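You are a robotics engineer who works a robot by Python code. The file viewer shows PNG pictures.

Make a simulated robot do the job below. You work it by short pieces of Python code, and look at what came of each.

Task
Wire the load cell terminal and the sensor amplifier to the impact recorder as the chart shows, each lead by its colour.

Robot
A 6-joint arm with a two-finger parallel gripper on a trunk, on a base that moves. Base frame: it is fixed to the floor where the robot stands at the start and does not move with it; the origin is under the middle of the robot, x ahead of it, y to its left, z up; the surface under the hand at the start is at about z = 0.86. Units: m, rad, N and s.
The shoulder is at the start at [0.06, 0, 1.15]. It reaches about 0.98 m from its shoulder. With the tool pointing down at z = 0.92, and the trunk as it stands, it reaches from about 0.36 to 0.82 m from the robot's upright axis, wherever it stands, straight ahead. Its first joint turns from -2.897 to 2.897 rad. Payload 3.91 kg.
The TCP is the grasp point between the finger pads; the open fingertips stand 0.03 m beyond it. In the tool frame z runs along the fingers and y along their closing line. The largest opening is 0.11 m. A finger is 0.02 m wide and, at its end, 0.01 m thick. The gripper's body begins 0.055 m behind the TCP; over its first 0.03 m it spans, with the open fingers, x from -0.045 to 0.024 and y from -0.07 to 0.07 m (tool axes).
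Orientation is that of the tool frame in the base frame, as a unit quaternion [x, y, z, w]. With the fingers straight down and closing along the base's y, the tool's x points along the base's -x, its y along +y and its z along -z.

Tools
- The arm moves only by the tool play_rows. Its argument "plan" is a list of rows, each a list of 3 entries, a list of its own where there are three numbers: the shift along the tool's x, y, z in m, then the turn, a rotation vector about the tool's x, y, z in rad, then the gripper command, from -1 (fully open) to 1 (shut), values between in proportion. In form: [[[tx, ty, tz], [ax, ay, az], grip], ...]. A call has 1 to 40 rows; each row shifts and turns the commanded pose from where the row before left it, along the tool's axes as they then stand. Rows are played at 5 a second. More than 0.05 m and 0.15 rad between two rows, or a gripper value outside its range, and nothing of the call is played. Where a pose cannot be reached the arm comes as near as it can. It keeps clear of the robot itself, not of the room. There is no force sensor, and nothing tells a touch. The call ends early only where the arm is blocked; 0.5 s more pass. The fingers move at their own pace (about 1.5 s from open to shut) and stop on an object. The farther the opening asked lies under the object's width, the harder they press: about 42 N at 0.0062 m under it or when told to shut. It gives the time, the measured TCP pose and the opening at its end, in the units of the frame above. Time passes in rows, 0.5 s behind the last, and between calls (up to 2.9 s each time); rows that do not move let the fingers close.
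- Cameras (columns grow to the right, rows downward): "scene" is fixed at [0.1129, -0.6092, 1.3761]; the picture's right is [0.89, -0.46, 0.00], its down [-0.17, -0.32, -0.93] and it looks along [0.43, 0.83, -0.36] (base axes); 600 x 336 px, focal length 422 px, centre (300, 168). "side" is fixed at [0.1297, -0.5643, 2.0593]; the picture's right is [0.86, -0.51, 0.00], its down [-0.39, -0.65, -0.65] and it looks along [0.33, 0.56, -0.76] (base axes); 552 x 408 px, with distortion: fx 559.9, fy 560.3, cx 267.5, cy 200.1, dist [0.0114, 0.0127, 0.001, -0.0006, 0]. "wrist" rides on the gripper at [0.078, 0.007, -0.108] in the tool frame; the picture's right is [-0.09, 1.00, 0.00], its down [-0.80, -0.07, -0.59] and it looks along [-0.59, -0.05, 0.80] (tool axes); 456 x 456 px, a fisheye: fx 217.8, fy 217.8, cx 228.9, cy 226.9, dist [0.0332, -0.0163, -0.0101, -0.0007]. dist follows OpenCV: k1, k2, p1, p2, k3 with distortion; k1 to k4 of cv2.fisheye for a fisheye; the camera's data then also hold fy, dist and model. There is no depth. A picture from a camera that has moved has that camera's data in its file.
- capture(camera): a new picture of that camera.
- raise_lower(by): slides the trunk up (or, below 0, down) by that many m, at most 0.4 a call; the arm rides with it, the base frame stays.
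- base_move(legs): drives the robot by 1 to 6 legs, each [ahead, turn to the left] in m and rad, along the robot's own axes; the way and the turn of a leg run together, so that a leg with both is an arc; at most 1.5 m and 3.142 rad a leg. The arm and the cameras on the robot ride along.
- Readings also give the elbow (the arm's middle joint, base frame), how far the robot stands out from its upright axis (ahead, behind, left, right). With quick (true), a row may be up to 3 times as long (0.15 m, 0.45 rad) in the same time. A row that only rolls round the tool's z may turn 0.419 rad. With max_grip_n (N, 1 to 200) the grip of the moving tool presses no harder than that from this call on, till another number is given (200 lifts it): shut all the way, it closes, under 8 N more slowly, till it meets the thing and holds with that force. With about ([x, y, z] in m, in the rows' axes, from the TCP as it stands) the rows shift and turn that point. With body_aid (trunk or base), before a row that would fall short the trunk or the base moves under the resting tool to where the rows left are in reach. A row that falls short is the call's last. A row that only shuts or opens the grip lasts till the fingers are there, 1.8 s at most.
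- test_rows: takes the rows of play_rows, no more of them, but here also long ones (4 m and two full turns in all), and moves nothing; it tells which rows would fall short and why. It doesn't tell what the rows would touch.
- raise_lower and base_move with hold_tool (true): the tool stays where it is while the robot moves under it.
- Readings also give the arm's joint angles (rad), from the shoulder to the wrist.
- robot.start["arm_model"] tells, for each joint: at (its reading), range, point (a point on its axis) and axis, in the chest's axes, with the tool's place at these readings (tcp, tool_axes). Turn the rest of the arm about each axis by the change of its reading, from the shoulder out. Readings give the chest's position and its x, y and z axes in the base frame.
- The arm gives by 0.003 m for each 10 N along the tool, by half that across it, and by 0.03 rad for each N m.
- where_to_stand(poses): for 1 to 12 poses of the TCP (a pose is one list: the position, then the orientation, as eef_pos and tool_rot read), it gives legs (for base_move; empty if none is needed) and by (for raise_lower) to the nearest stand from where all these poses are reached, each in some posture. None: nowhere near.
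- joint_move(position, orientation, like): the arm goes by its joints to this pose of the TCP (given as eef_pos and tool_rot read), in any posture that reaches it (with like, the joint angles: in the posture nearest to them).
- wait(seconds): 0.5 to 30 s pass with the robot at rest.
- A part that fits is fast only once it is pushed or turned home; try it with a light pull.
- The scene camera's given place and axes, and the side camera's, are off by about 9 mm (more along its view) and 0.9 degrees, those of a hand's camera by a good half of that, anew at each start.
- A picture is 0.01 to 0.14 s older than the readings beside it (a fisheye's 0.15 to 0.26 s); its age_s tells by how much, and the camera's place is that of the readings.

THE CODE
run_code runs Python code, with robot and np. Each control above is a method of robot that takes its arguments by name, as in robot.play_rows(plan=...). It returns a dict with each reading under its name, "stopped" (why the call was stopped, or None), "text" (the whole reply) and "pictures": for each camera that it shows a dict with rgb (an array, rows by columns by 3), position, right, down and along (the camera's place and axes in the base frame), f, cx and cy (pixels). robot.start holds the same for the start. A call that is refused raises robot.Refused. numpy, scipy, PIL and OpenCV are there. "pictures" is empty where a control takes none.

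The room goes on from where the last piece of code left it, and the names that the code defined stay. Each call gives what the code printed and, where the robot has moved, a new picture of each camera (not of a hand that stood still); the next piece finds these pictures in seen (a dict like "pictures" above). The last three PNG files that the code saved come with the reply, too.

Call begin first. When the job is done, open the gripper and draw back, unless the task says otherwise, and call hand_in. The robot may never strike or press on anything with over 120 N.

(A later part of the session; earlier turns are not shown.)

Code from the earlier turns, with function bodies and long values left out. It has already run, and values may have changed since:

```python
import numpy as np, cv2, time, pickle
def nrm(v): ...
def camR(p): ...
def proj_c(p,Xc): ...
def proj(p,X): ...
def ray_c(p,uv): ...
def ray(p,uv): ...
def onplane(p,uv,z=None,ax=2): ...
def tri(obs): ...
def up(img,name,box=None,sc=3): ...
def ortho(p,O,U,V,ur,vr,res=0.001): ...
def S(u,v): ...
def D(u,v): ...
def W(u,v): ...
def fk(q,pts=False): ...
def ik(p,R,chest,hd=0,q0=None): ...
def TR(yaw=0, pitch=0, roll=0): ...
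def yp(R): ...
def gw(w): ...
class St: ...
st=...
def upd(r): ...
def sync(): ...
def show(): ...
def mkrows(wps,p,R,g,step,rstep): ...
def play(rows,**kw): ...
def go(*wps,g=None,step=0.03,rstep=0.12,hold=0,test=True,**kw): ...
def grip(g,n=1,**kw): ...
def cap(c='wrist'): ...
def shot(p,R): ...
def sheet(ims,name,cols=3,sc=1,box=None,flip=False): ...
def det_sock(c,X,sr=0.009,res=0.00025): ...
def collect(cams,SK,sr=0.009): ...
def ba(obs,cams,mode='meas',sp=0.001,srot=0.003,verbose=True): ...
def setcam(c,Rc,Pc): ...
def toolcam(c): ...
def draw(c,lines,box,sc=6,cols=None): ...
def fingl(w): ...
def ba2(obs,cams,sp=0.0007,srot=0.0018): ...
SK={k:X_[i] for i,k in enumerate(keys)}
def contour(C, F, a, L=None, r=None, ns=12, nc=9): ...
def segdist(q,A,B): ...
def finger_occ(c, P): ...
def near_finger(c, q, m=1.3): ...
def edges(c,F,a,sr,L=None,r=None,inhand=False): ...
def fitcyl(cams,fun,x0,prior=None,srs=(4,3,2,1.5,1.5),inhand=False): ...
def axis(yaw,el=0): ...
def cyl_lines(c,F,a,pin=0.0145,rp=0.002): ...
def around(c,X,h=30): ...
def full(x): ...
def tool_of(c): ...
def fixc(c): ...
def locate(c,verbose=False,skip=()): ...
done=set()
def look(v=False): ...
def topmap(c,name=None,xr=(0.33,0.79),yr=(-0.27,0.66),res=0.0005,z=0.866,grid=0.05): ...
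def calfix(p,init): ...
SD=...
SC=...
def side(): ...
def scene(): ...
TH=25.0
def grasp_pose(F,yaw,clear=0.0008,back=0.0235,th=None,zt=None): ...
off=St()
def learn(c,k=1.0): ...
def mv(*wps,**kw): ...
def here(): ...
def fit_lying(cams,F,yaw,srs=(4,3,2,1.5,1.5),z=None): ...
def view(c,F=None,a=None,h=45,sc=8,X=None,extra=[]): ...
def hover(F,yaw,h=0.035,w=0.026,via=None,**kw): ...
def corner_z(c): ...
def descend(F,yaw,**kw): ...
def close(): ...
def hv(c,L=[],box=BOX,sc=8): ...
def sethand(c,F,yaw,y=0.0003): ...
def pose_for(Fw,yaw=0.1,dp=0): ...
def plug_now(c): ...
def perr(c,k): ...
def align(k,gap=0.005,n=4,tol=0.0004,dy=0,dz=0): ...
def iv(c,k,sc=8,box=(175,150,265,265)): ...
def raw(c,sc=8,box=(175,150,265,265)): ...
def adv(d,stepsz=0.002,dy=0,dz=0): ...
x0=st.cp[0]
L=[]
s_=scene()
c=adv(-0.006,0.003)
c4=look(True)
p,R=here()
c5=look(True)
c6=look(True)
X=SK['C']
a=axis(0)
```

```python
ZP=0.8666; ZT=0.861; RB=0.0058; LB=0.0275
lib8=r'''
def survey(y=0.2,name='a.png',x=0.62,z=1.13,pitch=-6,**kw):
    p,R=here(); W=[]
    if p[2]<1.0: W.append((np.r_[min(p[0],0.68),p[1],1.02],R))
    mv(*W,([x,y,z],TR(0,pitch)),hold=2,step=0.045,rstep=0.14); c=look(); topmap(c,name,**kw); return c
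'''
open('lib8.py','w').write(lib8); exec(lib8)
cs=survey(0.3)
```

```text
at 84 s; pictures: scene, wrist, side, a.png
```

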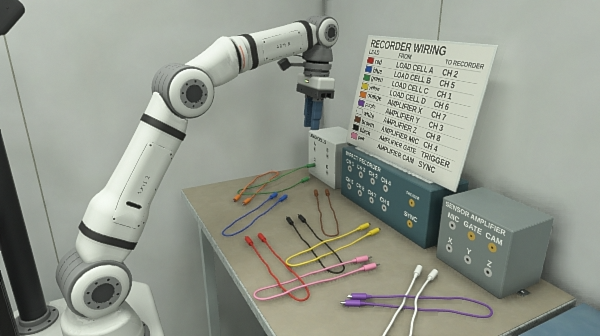

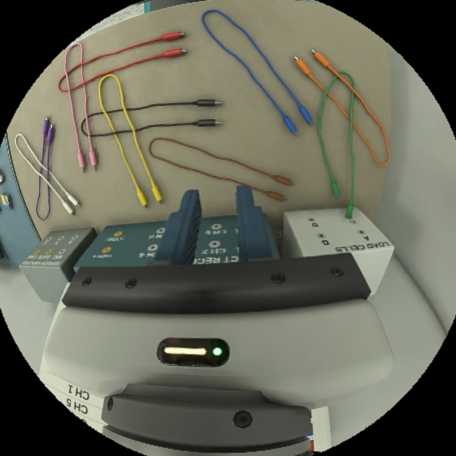

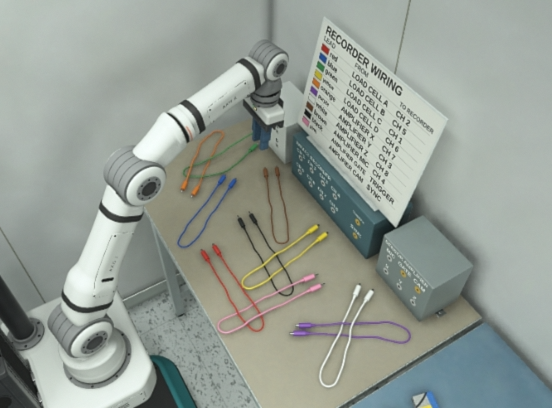

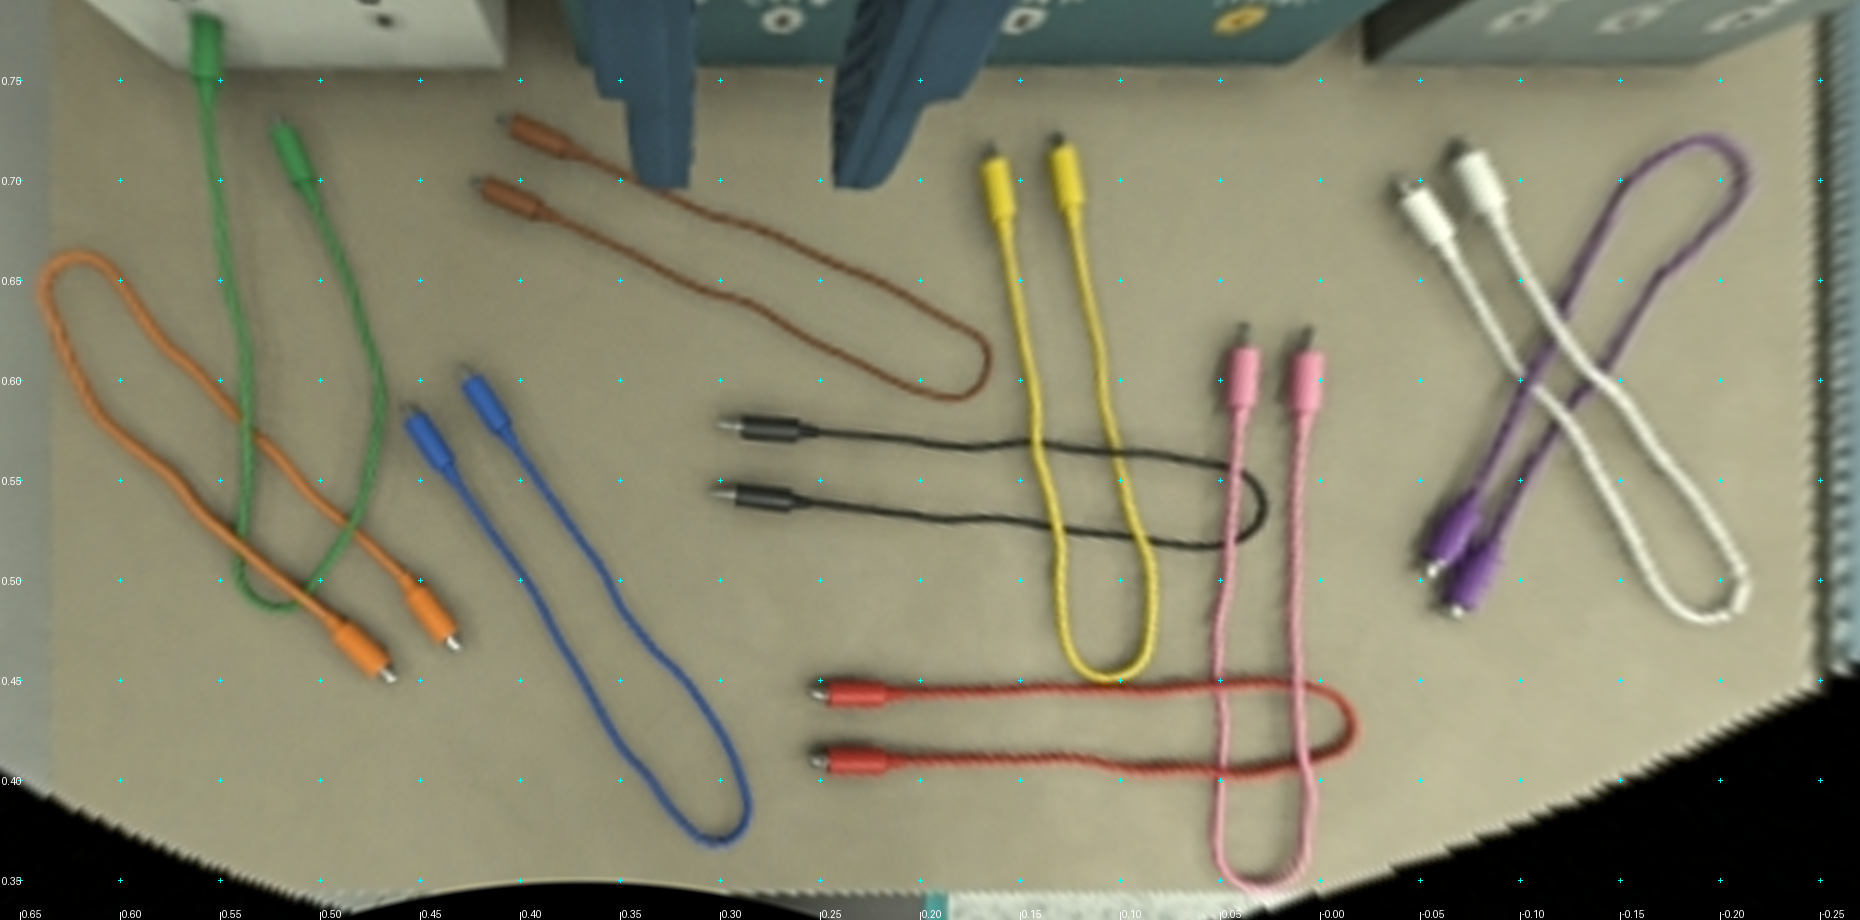

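```python
w0=robot.start['pictures']['wrist']; w0=dict(w0); w0['tp']=np.array(robot.start['eef_pos']); w0=fixc(w0)
print('wall foot',onplane(w0,[(1008/3,100/3),(1012/3,230/3)],0.0))
for n,a,b in [('chart TL',S(313,60),D(523,50)),('chart TR',S(832,101),D(893,355)),('chart BR',S(666,688),D(737,681)),('chart BL',S(226,490),D(442,365)),('rec top',S(563,688),D(672,672)),('amp top',S(889,852),D(847,866)),('lc top',S(186,497),D(409,380))]:
    print(n,tri([(SC,a),(SD,b)]))
mv(([0.61,0.168,0.96],TR(0,0)),g=gw(0.012),hold=2); c=look(True); learn(c)
topmap(c,'a.png',xr=(0.54,0.68),yr=(0.10,0.26),res=0.00015,z=0.863,grid=0.01)
```

```text
wall foot [[-0.0179  0.7385  0.    ]
 [ 0.2843  0.7343  0.    ]]
chart TL (array([0.8565, 0.4072, 1.3174]), [0.25, 0.29])
chart TR (array([ 0.8603, -0.0187,  1.317 ]), [0.29, 0.28])
chart BR (array([ 0.7955, -0.0218,  1.0143]), [0.84, 0.75])
chart BL (array([0.7989, 0.4125, 1.0079]), [0.19, 0.21])
rec top (array([0.7614, 0.0167, 1.0061]), [0.14, 0.12])
amp top (array([ 0.7616, -0.1884,  1.0051]), [0.26, 0.21])
lc top (array([0.7616, 0.41  , 1.0084]), [0.25, 0.27])
  locate n 3 d [-0.2  0.4 -1.3] [0.19 0.11 0.  ] res 0.03
at 86 s; pictures: scene, wrist, side, a.png
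```

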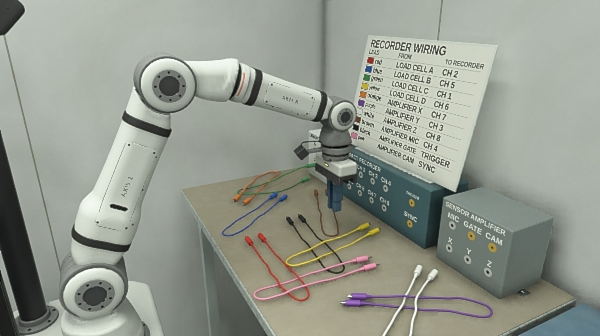

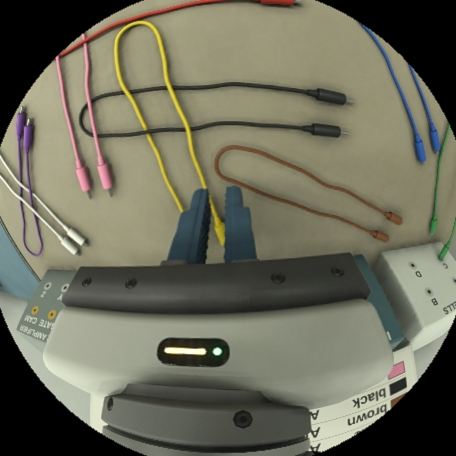

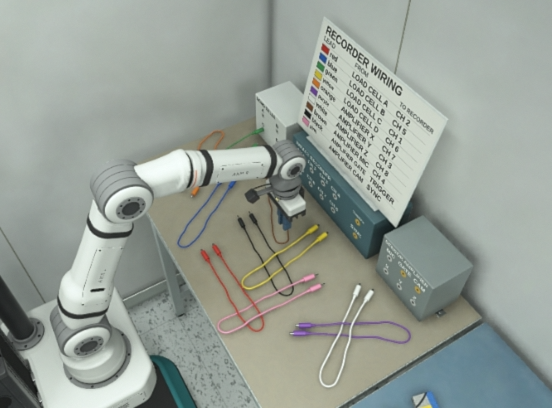

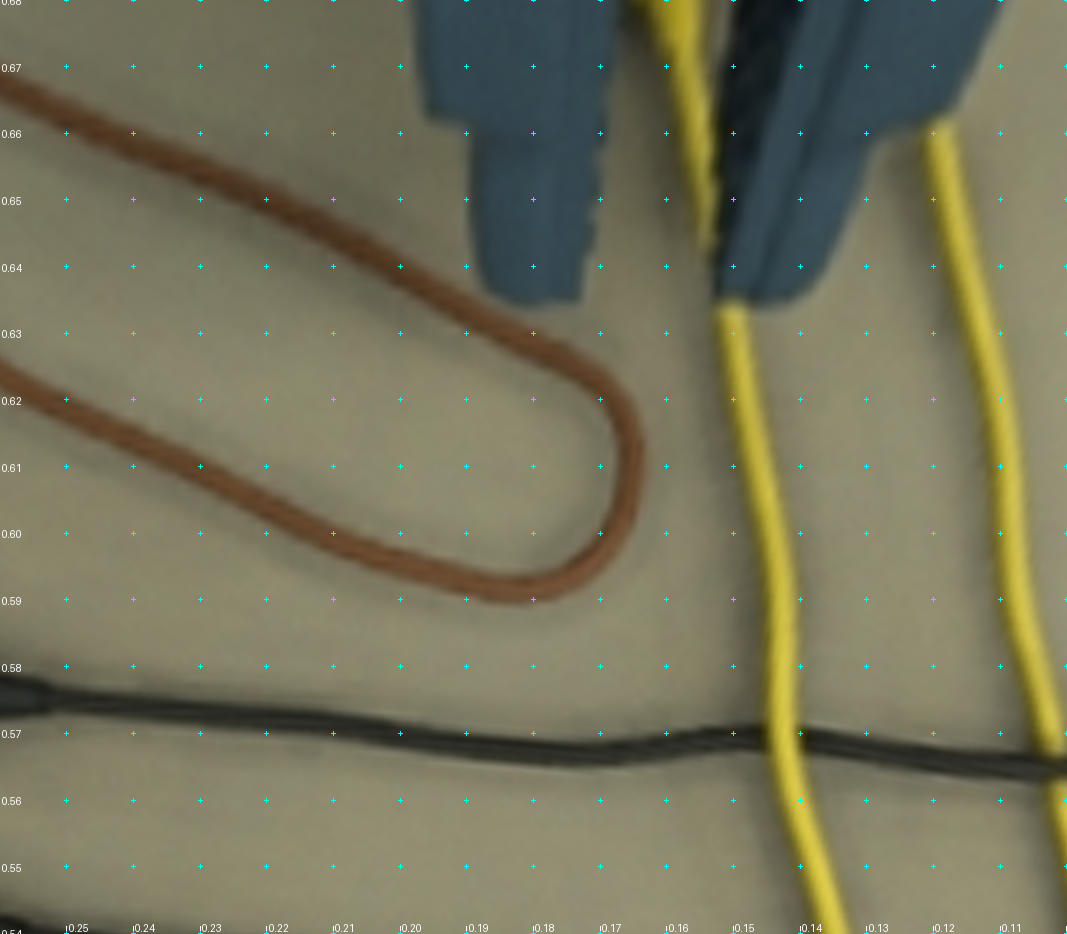

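```python
Rg=TR(-15,0); pg=np.array([0.605,0.168,ZT+0.0303])
mv((pg+[0,0,0.03],Rg),(pg+[0,0,0.006],Rg,0.012),g=gw(0.013),hold=2); c=look(True); learn(c); print(tool_of(c)[0]-pg)
mv((pg,Rg),hold=2); c=look(True); print(tool_of(c)[0]-pg); ca=c
grip(gw(0.001)); play([[[0,0,0],[0,0,0],st.g]]*3); print(st.r['gripper_width'])
mv((pg+[0.003,0.01,0.04],Rg,0.012),hold=2); c=look(); print(st.r['gripper_width'])
sheet([raw(ca,6,(160,120,300,260)),raw(c,6,(160,120,300,260))],'a.png',2)
```

```text
locate n 1 d [ 0.4 -1.2 -0.5] [-0.02  0.03 -0.08] res 0.01
[-0.0003 -0.0021  0.0048]
  locate n 1 d [ 0.3 -0.2  0.4] [ 0.02 -0.02 -0.03] res 0.0
[0.0006 0.0005 0.0025]
0.0
0.0
at 91 s; pictures: scene, wrist, side, a.png
```

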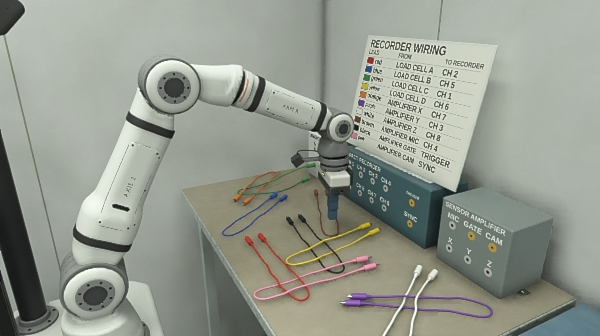

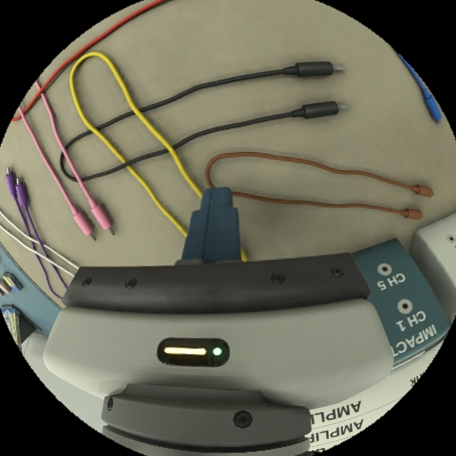

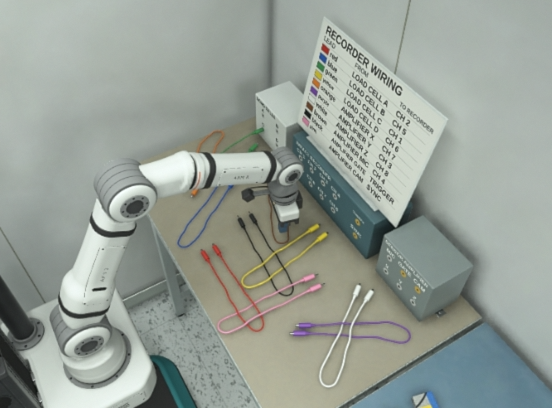

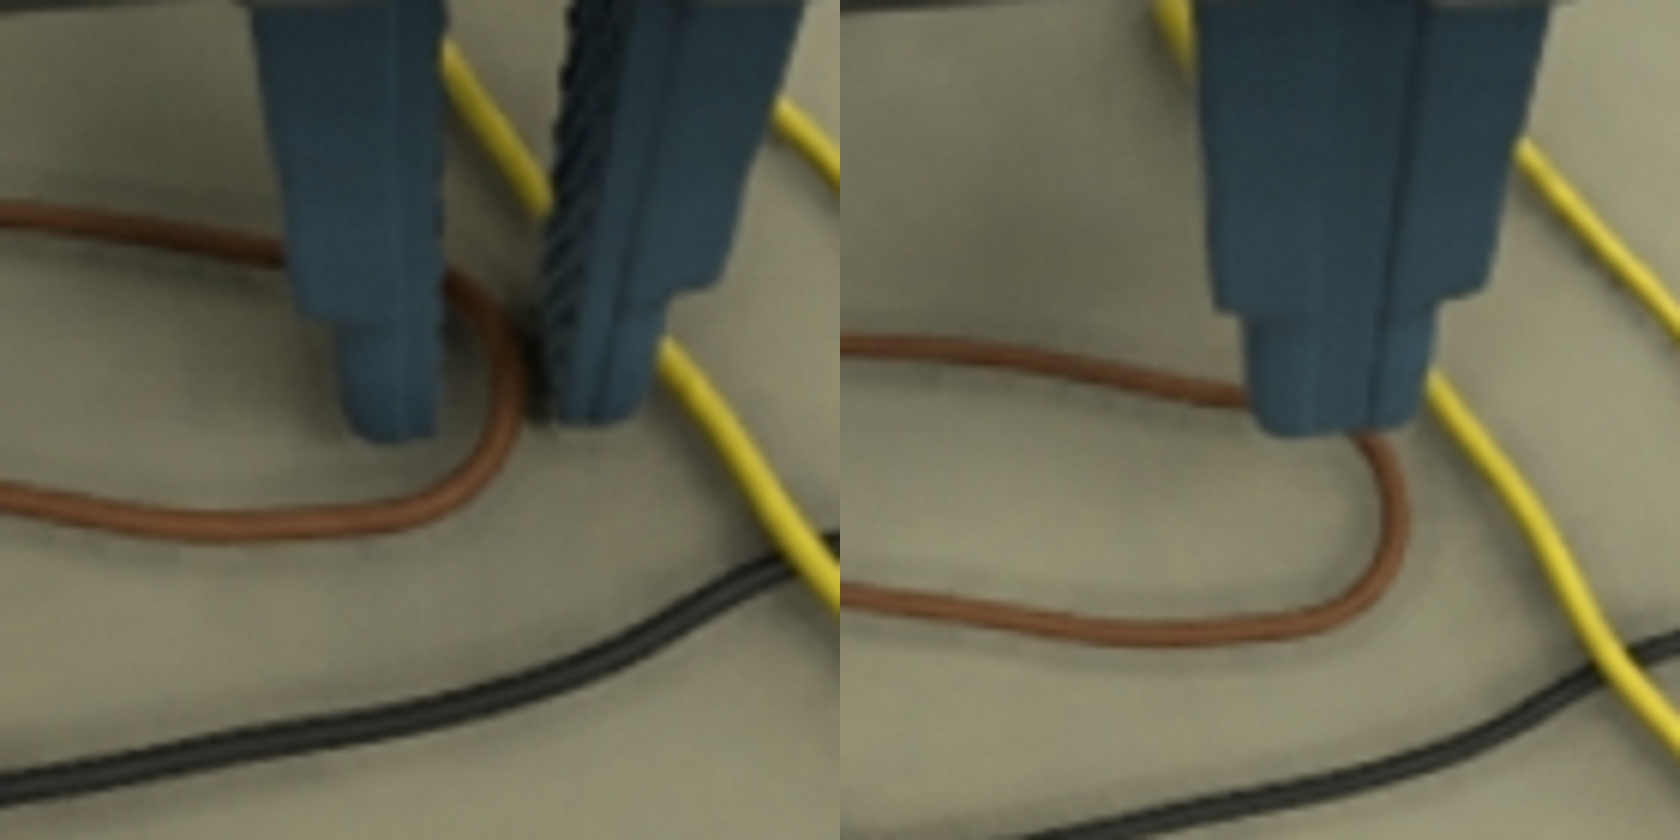

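```python
lib9=r'''
def settle(p,R,tolz=0.0007,tolxy=0.002,n=4,v=True):
    for i in range(n):
        mv((p,R,0.012),hold=2); c=look(); tp,Rt=tool_of(c); e=tp-p
        if v: print('  settle',(e*1000).round(1),'ns',c['ns'])
        if abs(e[2])<tolz and np.hypot(*e[:2])<tolxy: break
        learn(c,0.7)
    return c
'''
open('lib9.py','w').write(lib9); exec(lib9)
grip(gw(0.013))
pg=np.array([0.605,0.168,ZT+0.030])
mv((pg+[0,0,0.02],Rg),(pg+[0,0,0.004],Rg,0.012),hold=1); c=look(); learn(c); print(tool_of(c)[0]-pg)
ca=settle(pg,Rg)
grip(gw(0.001)); play([[[0,0,0],[0,0,0],st.g]]*3); print(st.r['gripper_width'])
mv((pg+[0.003,0.01,0.04],Rg,0.012),hold=2); c=look(); print(st.r['gripper_width'])
sheet([raw(ca,6,(160,120,300,260)),raw(c,6,(160,120,300,260))],'a.png',2)
```

```text
[ 0.0011 -0.      0.0069]
  settle [-0.2 -0.5  2. ] ns 1
  settle [-0.2 -0.4  1.8] ns 1
  settle [-0.1 -0.3  1.6] ns 1
  settle [0.9 0.1 1.1] ns 1
0.0026
0.0026
at 99 s; pictures: scene, wrist, side, a.png
```

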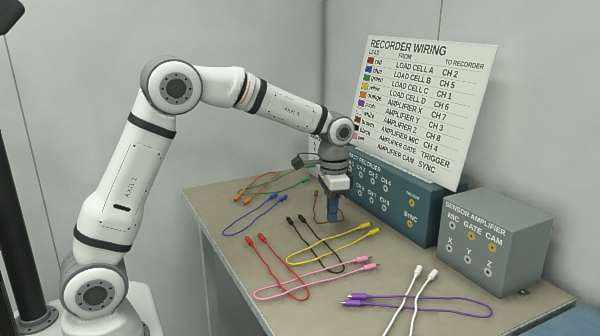

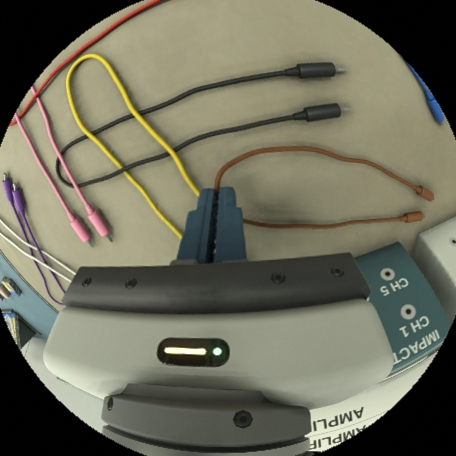

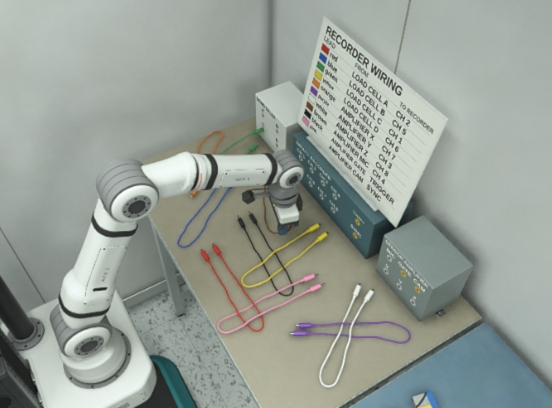

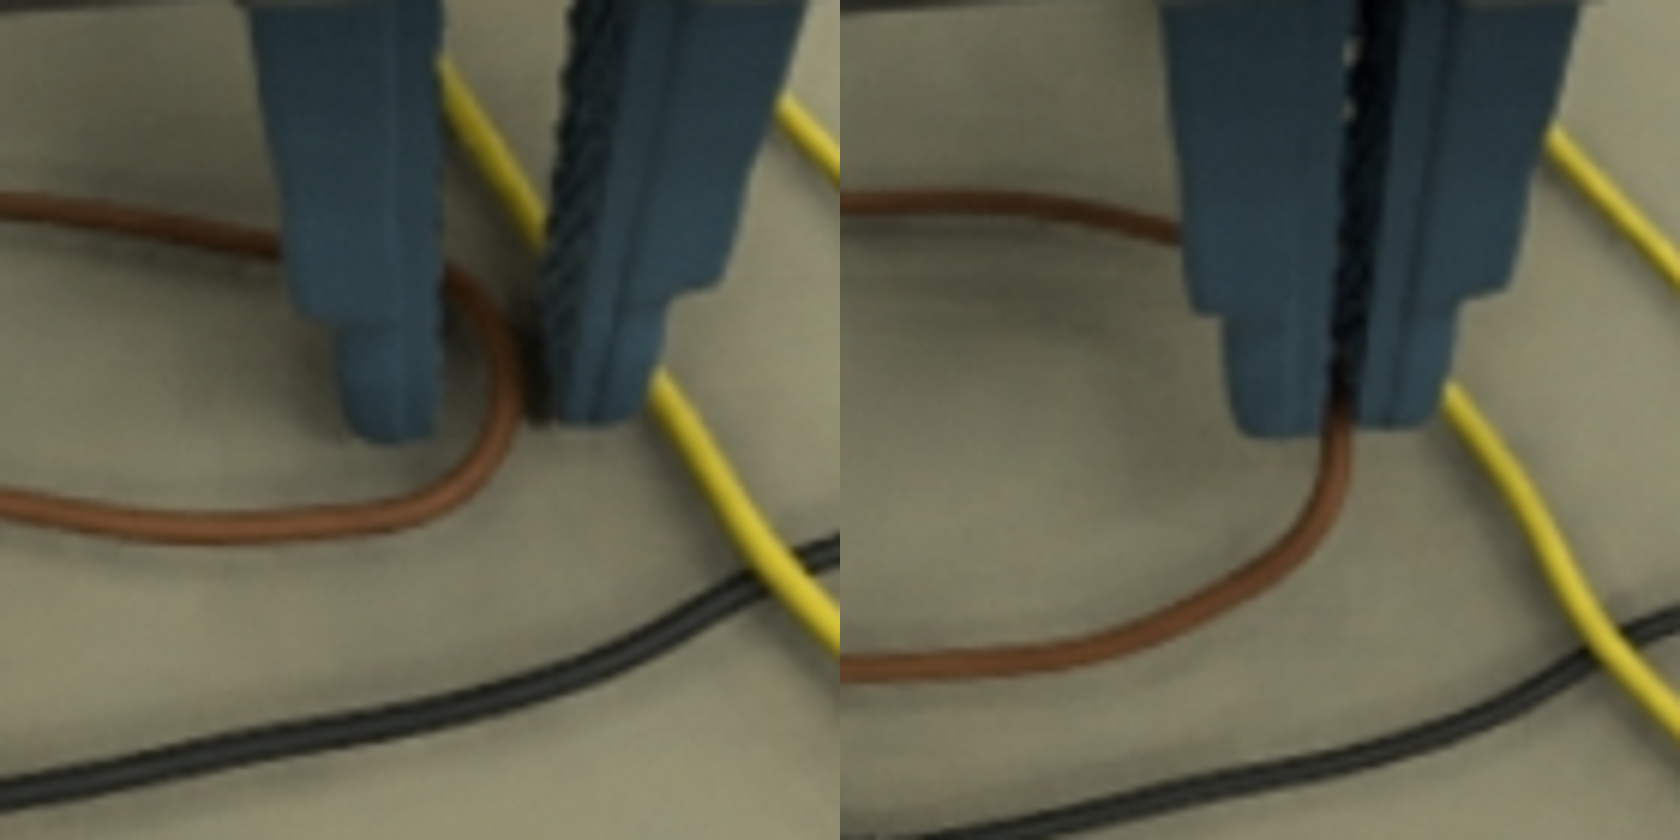

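```python
ZF=0.8627
learn(c)
def trunk(by):
    z0=st.r['chest position'][2]; r=upd(robot.raise_lower(by=by)); st.cp=st.cp+[0,0,by]; return r
def test(*wps):
    rows,_=mkrows([(np.asarray(w[0])+off.p,None if w[1] is None else off.R@w[1]) for w in wps],st.cp,st.cR,st.g,0.15,0.4)
    print(robot.test_rows(plan=rows)['text'])
mv(([0.625,0.22,1.0],TR(-15,0)),([0.64,0.31,1.09],TR(-10,0)),step=0.02,hold=1)
trunk(0.13); show()
c=look(); learn(c)
s_=scene(); up(s_['rgb'],'a.png',(200,40,400,260),5)
```

```text
t 104.1 p [0.6395 0.3103 1.2172] ypr [-10.1    0.21   0.25] w 0.0 q [-0.225, 0.452, 0.0, 1.086, 0.002, 1.599, 0.398] cmd-meas [1.4 2.7 5.3]
at 104 s; pictures: scene, wrist, side, a.png
```

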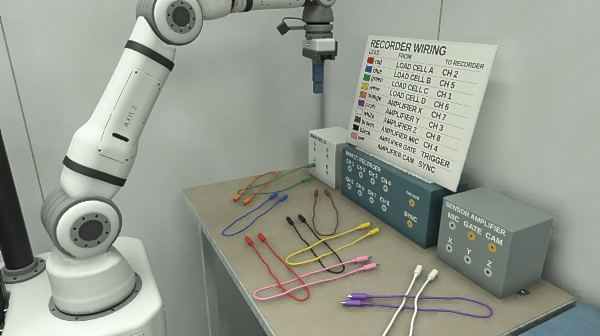

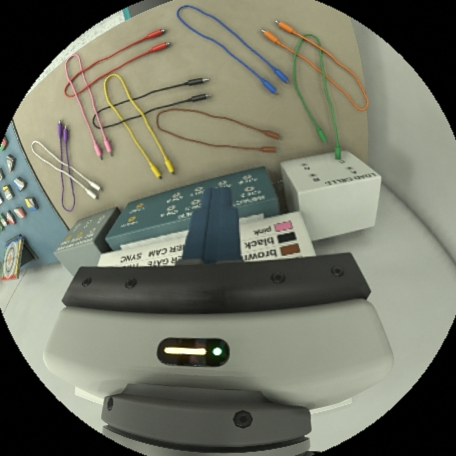

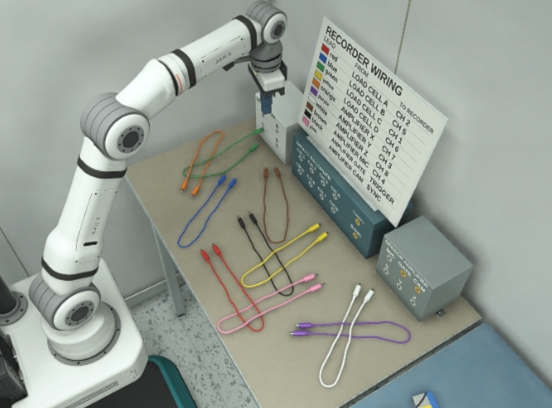

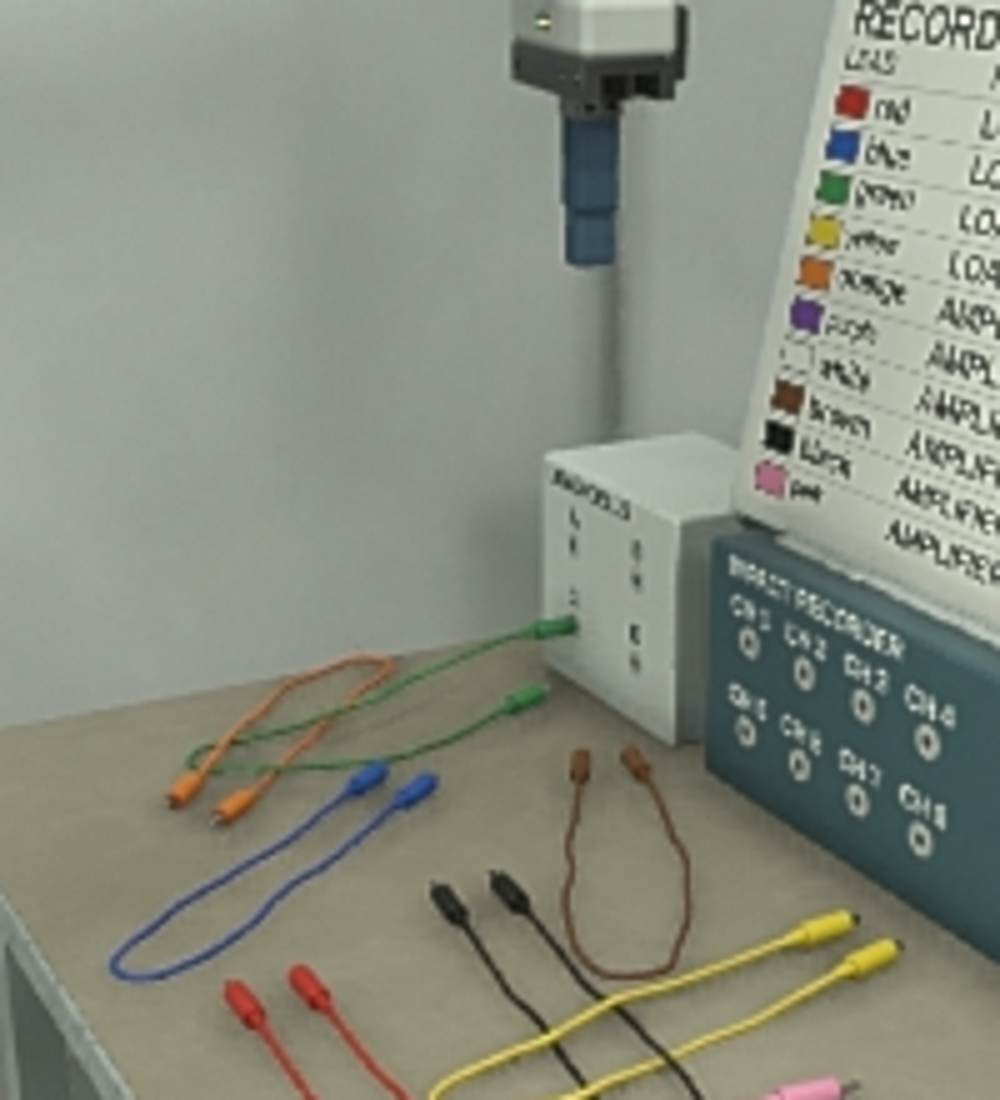

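```python
trunk(-0.13); grip(gw(0.026))
mv(([0.60,0.08,1.0],TR(0,-8)),hold=2); c=look(True); learn(c); cA=c
topmap(c,'a.png',xr=(0.43,0.65),yr=(-0.22,0.2),res=0.00023,z=0.864)
mv(([0.50,0.05,1.0],TR(0,-8)),hold=2); c=look(True); learn(c); cB=c
topmap(c,'b.png',xr=(0.34,0.56),yr=(-0.12,0.2),res=0.00023,z=0.864)
```

```text
locate n 2 d [0.3 0.6 0.3] [ 0.06 -0.06  0.01] res 0.04
at 111 s; pictures: scene, wrist, side, a.png, b.png
```

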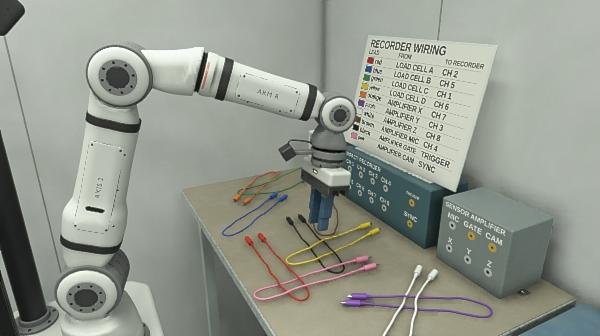

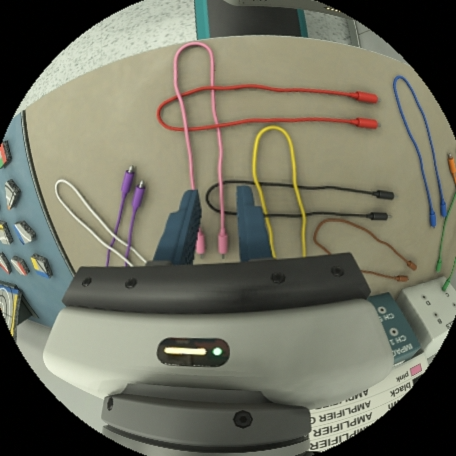

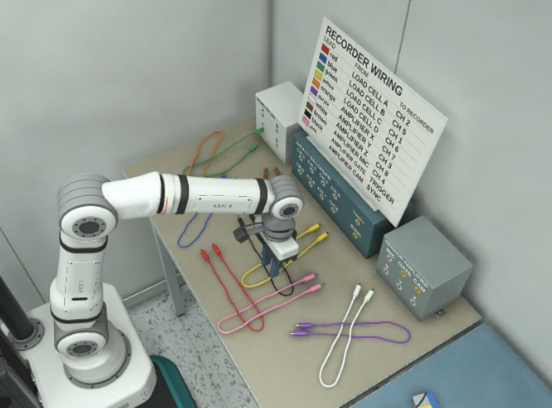

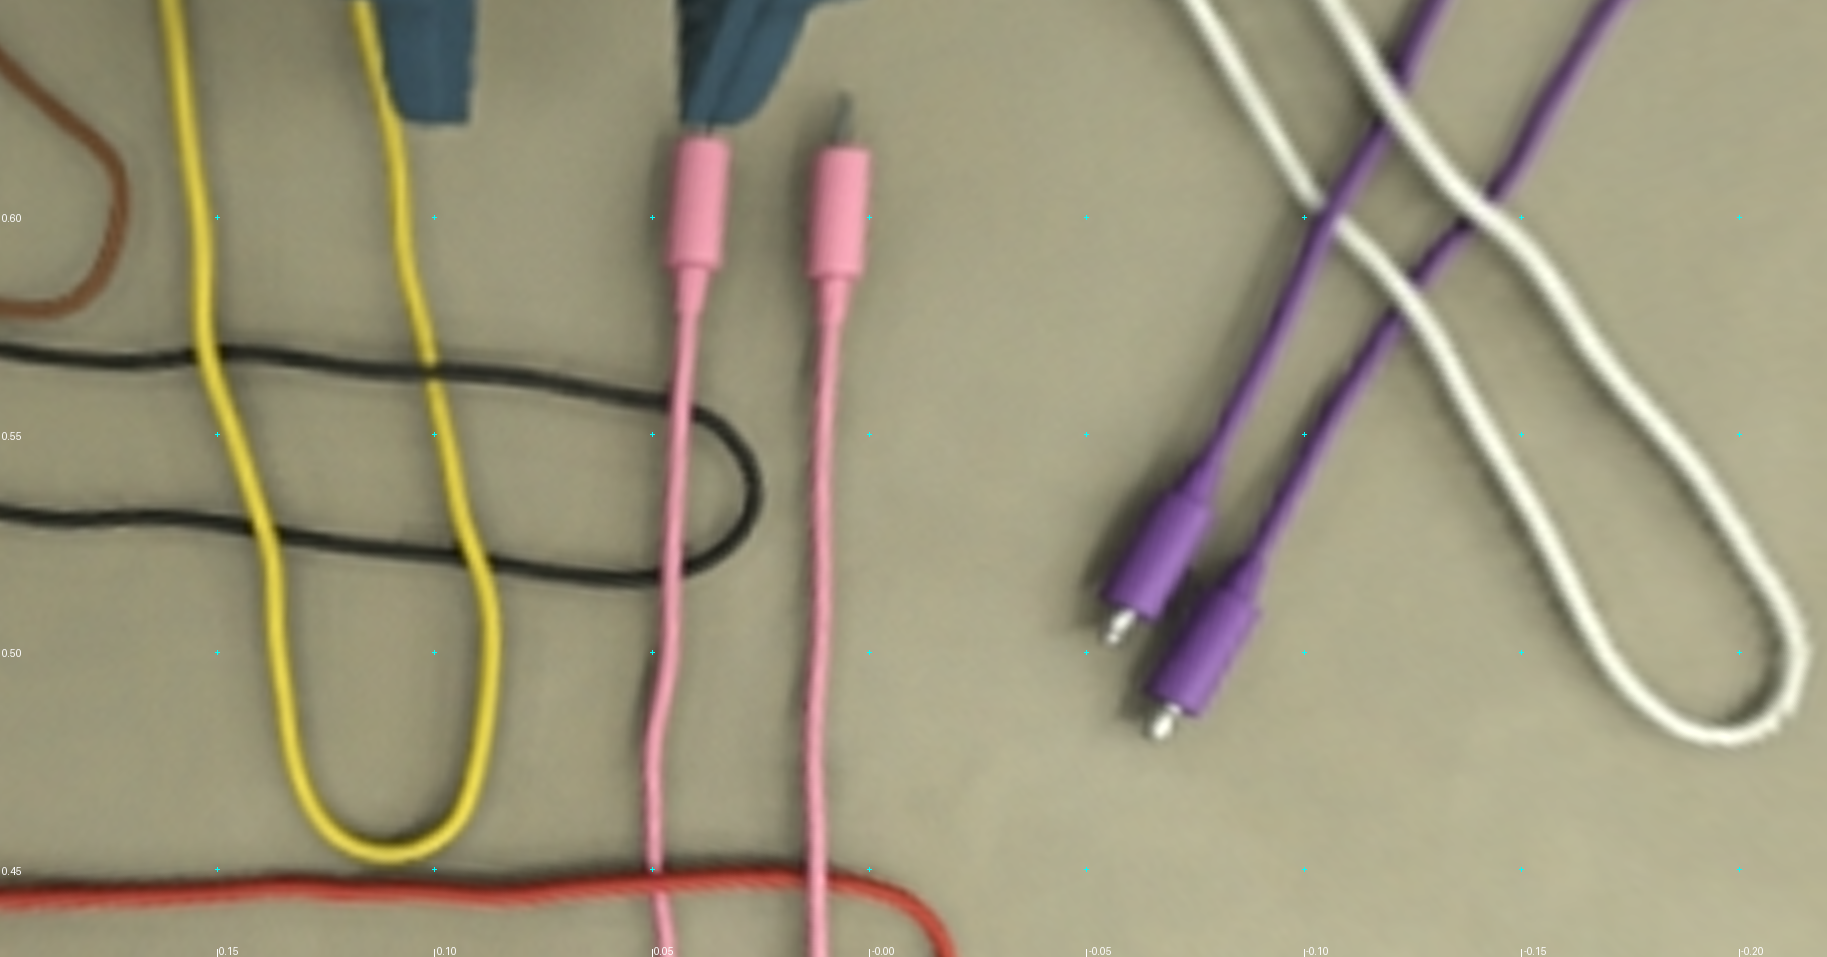

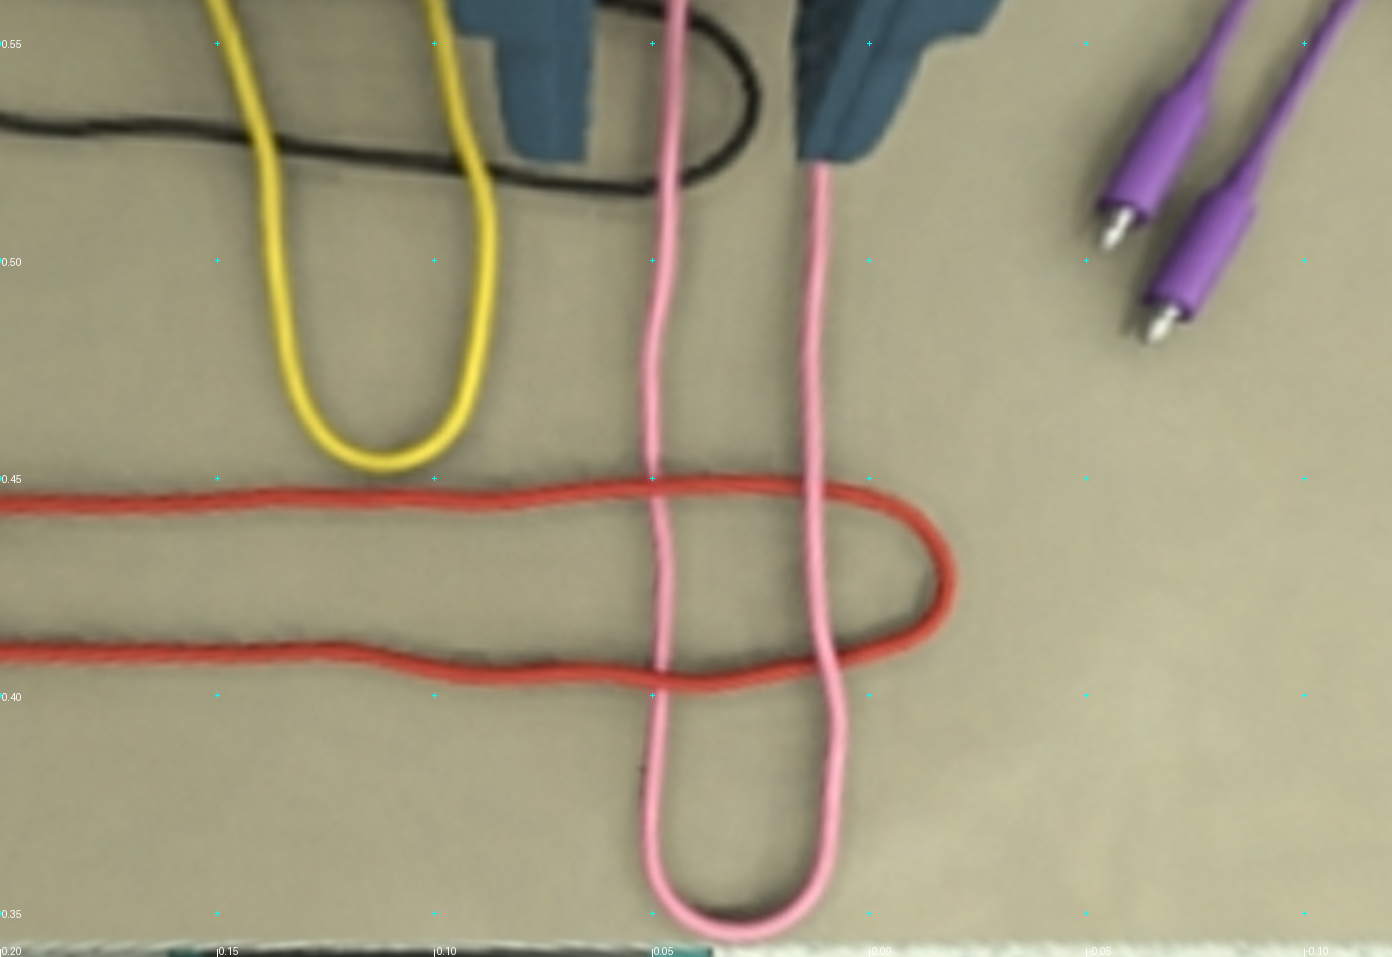

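```python
libA=r'''
def grasp_pose(F,yaw,clear=0.0003,back=0.0235,th=None,zt=None,roll=0):
    R=TR(np.degrees(yaw),TH if th is None else th,roll); corner=np.r_[F[:2]-axis(yaw)[:2]*back,(ZF if zt is None else zt)+clear]
    return corner-R@np.array([0.01,0,0.03]),R
def body_pts(w=0.03):
    P=[]
    for s in (-1,1):
        for x in (-0.01,0.01):
            P+=[(x,s*(w/2+0.01),0.03),(x,s*(w/2+0.018),0.003)]
        for x in (-0.046,0.025):
            for z in (-0.055,-0.085,-0.115): P.append((x,s*0.07,z))
    for t in np.linspace(0,2*np.pi,12,endpoint=False):
        for z,r in ((-0.13,0.05),(-0.2,0.065),(-0.26,0.06)): P.append((r*np.cos(t),r*np.sin(t),z))
    for d in np.array([(1,1,1),(1,1,-1),(1,-1,1),(1,-1,-1),(-1,1,1),(-1,1,-1),(-1,-1,1),(-1,-1,-1)]): P.append(np.array([0.088,0.014,-0.122])+0.022*d)
    return np.array(P)
def clearance(p,R,w=0.03):
    Q=p+body_pts(w)@R.T
    lim=np.where(Q[:,2]<1.012,0.7575,0.795+(Q[:,2]-1.01)*0.2)
    return dict(panel=round(float((lim-Q[:,0]).min()*1000),1),wall=round(float((0.73-Q[:,1]).min()*1000)),camz=round(float((Q[-8:,2].min()-ZT)*1000)))
def reach(p,R,q0=None):
    q,e=ik(p,R,np.array(st.r['chest position']),0.0035,q0 if q0 is not None else st.r['joint angles']); return q.round(2),round(e*1000,1)
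'''
open('libA.py','w').write(libA); exec(libA)
mv(([0.62,0.25,1.02],TR(0,0)),([0.68,0.36,0.98],TR(30,5)),hold=2); c=look(True); learn(c)
topmap(c,'a.png',xr=(0.55,0.77),yr=(0.14,0.56),res=0.00025,z=ZP,grid=0.02)
```

```text
locate n 6 d [-0.6 -0.2 -1.3] [-0.08  0.01 -0.05] res 0.05
at 114 s; pictures: scene, wrist, side, a.png
```

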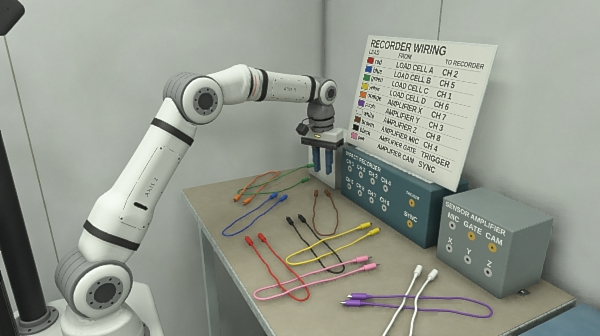

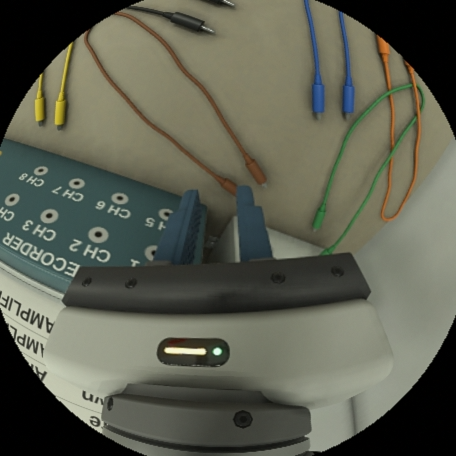

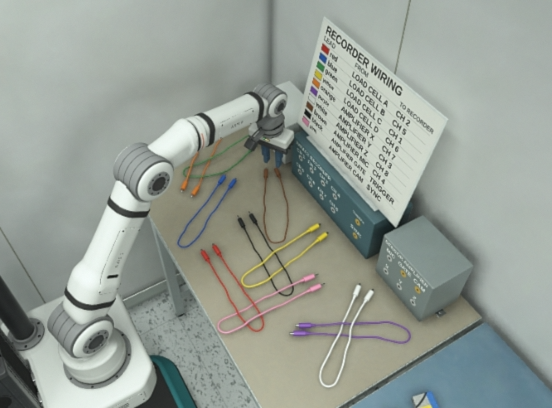

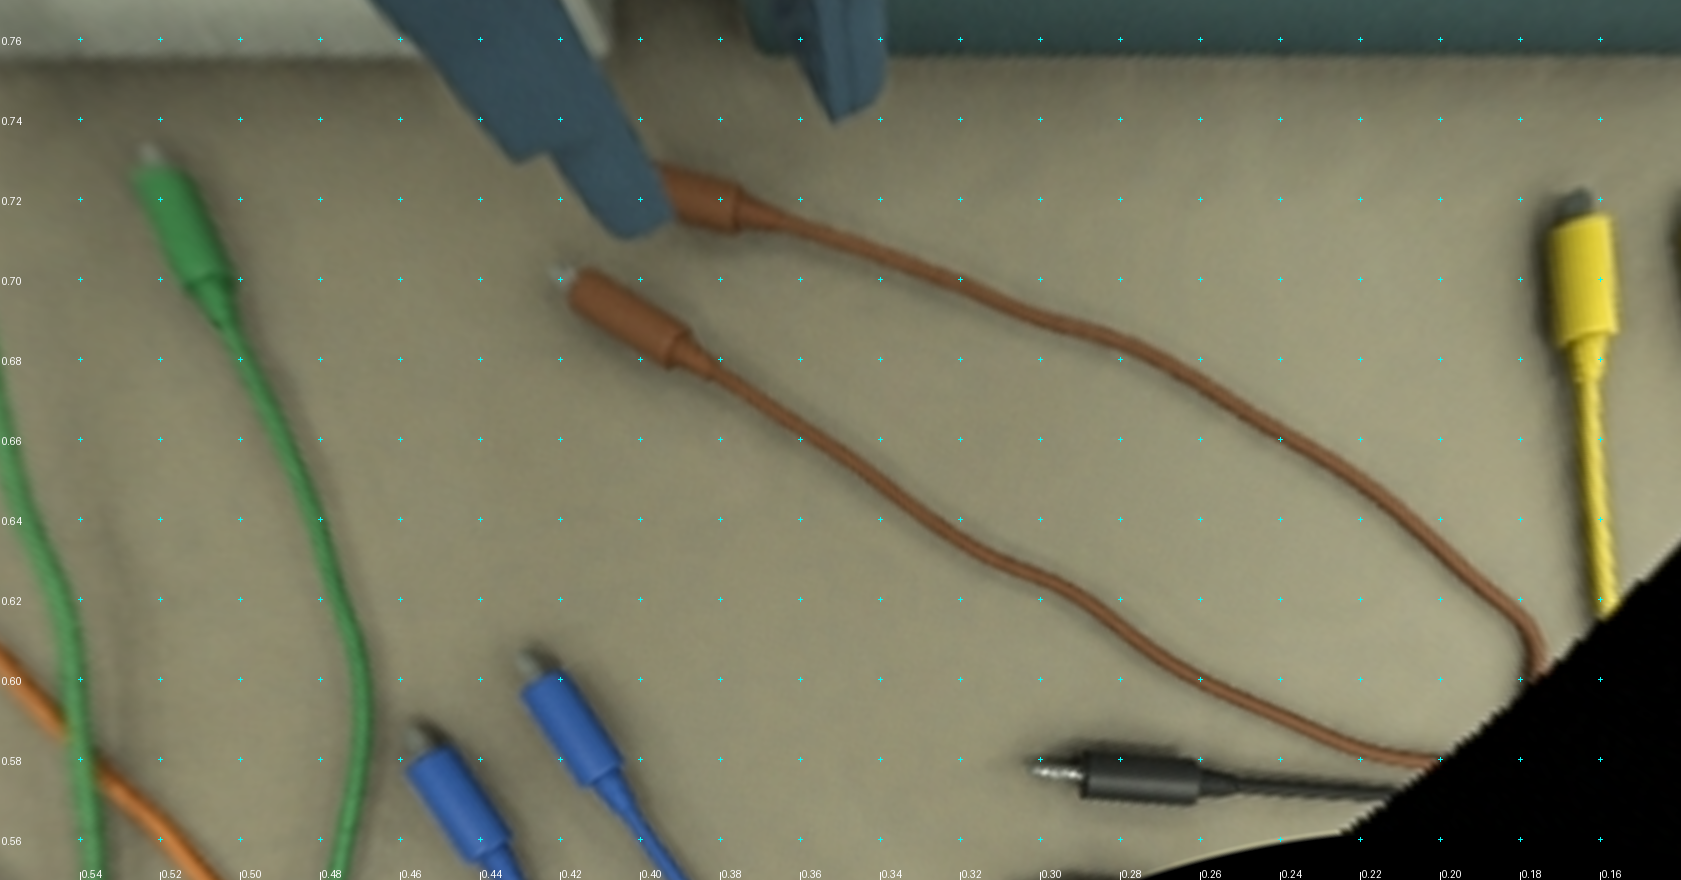

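```python
M=np.array([0.7055,0.3955,ZP])
for yw in (45,50,55,60):
  for th in (25,35):
    y_=np.radians(yw); p,R=grasp_pose(M+axis(y_)*0.0138,y_,th=th,back=0.021)
    print(yw,th,clearance(p,R,0.06),reach(p,R))
p,R=grasp_pose(np.array([0.40,0.60,ZP]),np.pi/2,th=25); print(clearance(p,R),reach(p,R))
p,R=grasp_pose(np.array([0.40,0.35,ZP]),np.pi/2,th=25); print(clearance(p+[0,0,.27],R),reach(p+[0,0,0.27],R))
```

```text
45 25 {'panel': -2.9, 'wall': 280, 'camz': 78} (array([-0.25,  0.54,  0.  ,  1.53,  0.33,  0.72, -0.75]), np.float64(0.0))
45 35 {'panel': 9.6, 'wall': 292, 'camz': 51} (array([-0.21,  0.49,  0.  ,  1.67,  0.64,  0.54, -1.05]), np.float64(0.0))
50 25 {'panel': -6.5, 'wall': 284, 'camz': 78} (array([-0.23,  0.55,  0.  ,  1.51,  0.37,  0.76, -0.87]), np.float64(0.0))
50 35 {'panel': 4.9, 'wall': 297, 'camz': 51} (array([-0.2 ,  0.5 ,  0.  ,  1.65,  0.68,  0.6 , -1.17]), np.float64(0.0))
55 25 {'panel': -9.7, 'wall': 288, 'camz': 78} (array([-0.22,  0.56,  0.  ,  1.49,  0.41,  0.8 , -0.98]), np.float64(0.0))
55 35 {'panel': 0.4, 'wall': 303, 'camz': 51} (array([-0.18,  0.52,  0.  ,  1.62,  0.71,  0.67, -1.27]), np.float64(0.0))
60 25 {'panel': -12.4, 'wall': 293, 'camz': 78} (array([-0.21,  0.57,  0.  ,  1.47,  0.43,  0.84, -1.08]), np.float64(0.0))
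60 35 {'panel': -3.6, 'wall': 307, 'camz': 51} (array([-0.17,  0.54,  0.  ,  1.59,  0.72,  0.73, -1.35]), np.float64(0.0))
{'panel': 287.5, 'wall': 135, 'camz': 78} (array([-0.75,  0.24,  0.  ,  2.  ,  0.52,  0.66, -1.2 ]), np.float64(0.0))
{'panel': 363.7, 'wall': 385, 'camz': 348} (array([-0.16, -0.19,  0.  ,  1.73,  0.43,  1.54, -1.41]), np.float64(0.0))
at 114 s; pictures: none, as the robot has not moved
```

```python
y_=np.radians(44); pg,Rg=grasp_pose(M+axis(y_)*0.0138,y_,th=35,back=0.017); print(clearance(pg,Rg,0.064))
pg=pg+[-0.001,0,0]
mv((pg+[-0.015,0,0.07],Rg),(pg+[-0.003,0,0.025],Rg,0.015),g=gw(0.064),hold=2); c=look(True); learn(c); ca=c
mv((pg+[0,0,0.004],Rg,0.012),hold=2); c=look(True); learn(c); print(tool_of(c)[0]-pg, clearance(*tool_of(c),0.064))
c=settle(pg,Rg,n=2)
sheet([raw(ca,5,(140,120,310,270)),raw(c,5,(140,120,310,270))],'a.png',2)
```

```text
{'panel': 7.7, 'wall': 288, 'camz': 51}
  locate n 4 d [ 0.6 -0.2 -1.2] [-0.01  0.05  0.12] res 0.07
  locate n 2 d [ 0.3 -0.3  0. ] [ 0.01 -0.    0.  ] res 0.01
[-0.002  -0.0003  0.0036] {'panel': 10.5, 'wall': 289, 'camz': 55}
  settle [-0.1  1.1  0.4] ns 2
at 118 s; pictures: scene, wrist, side, a.png
```

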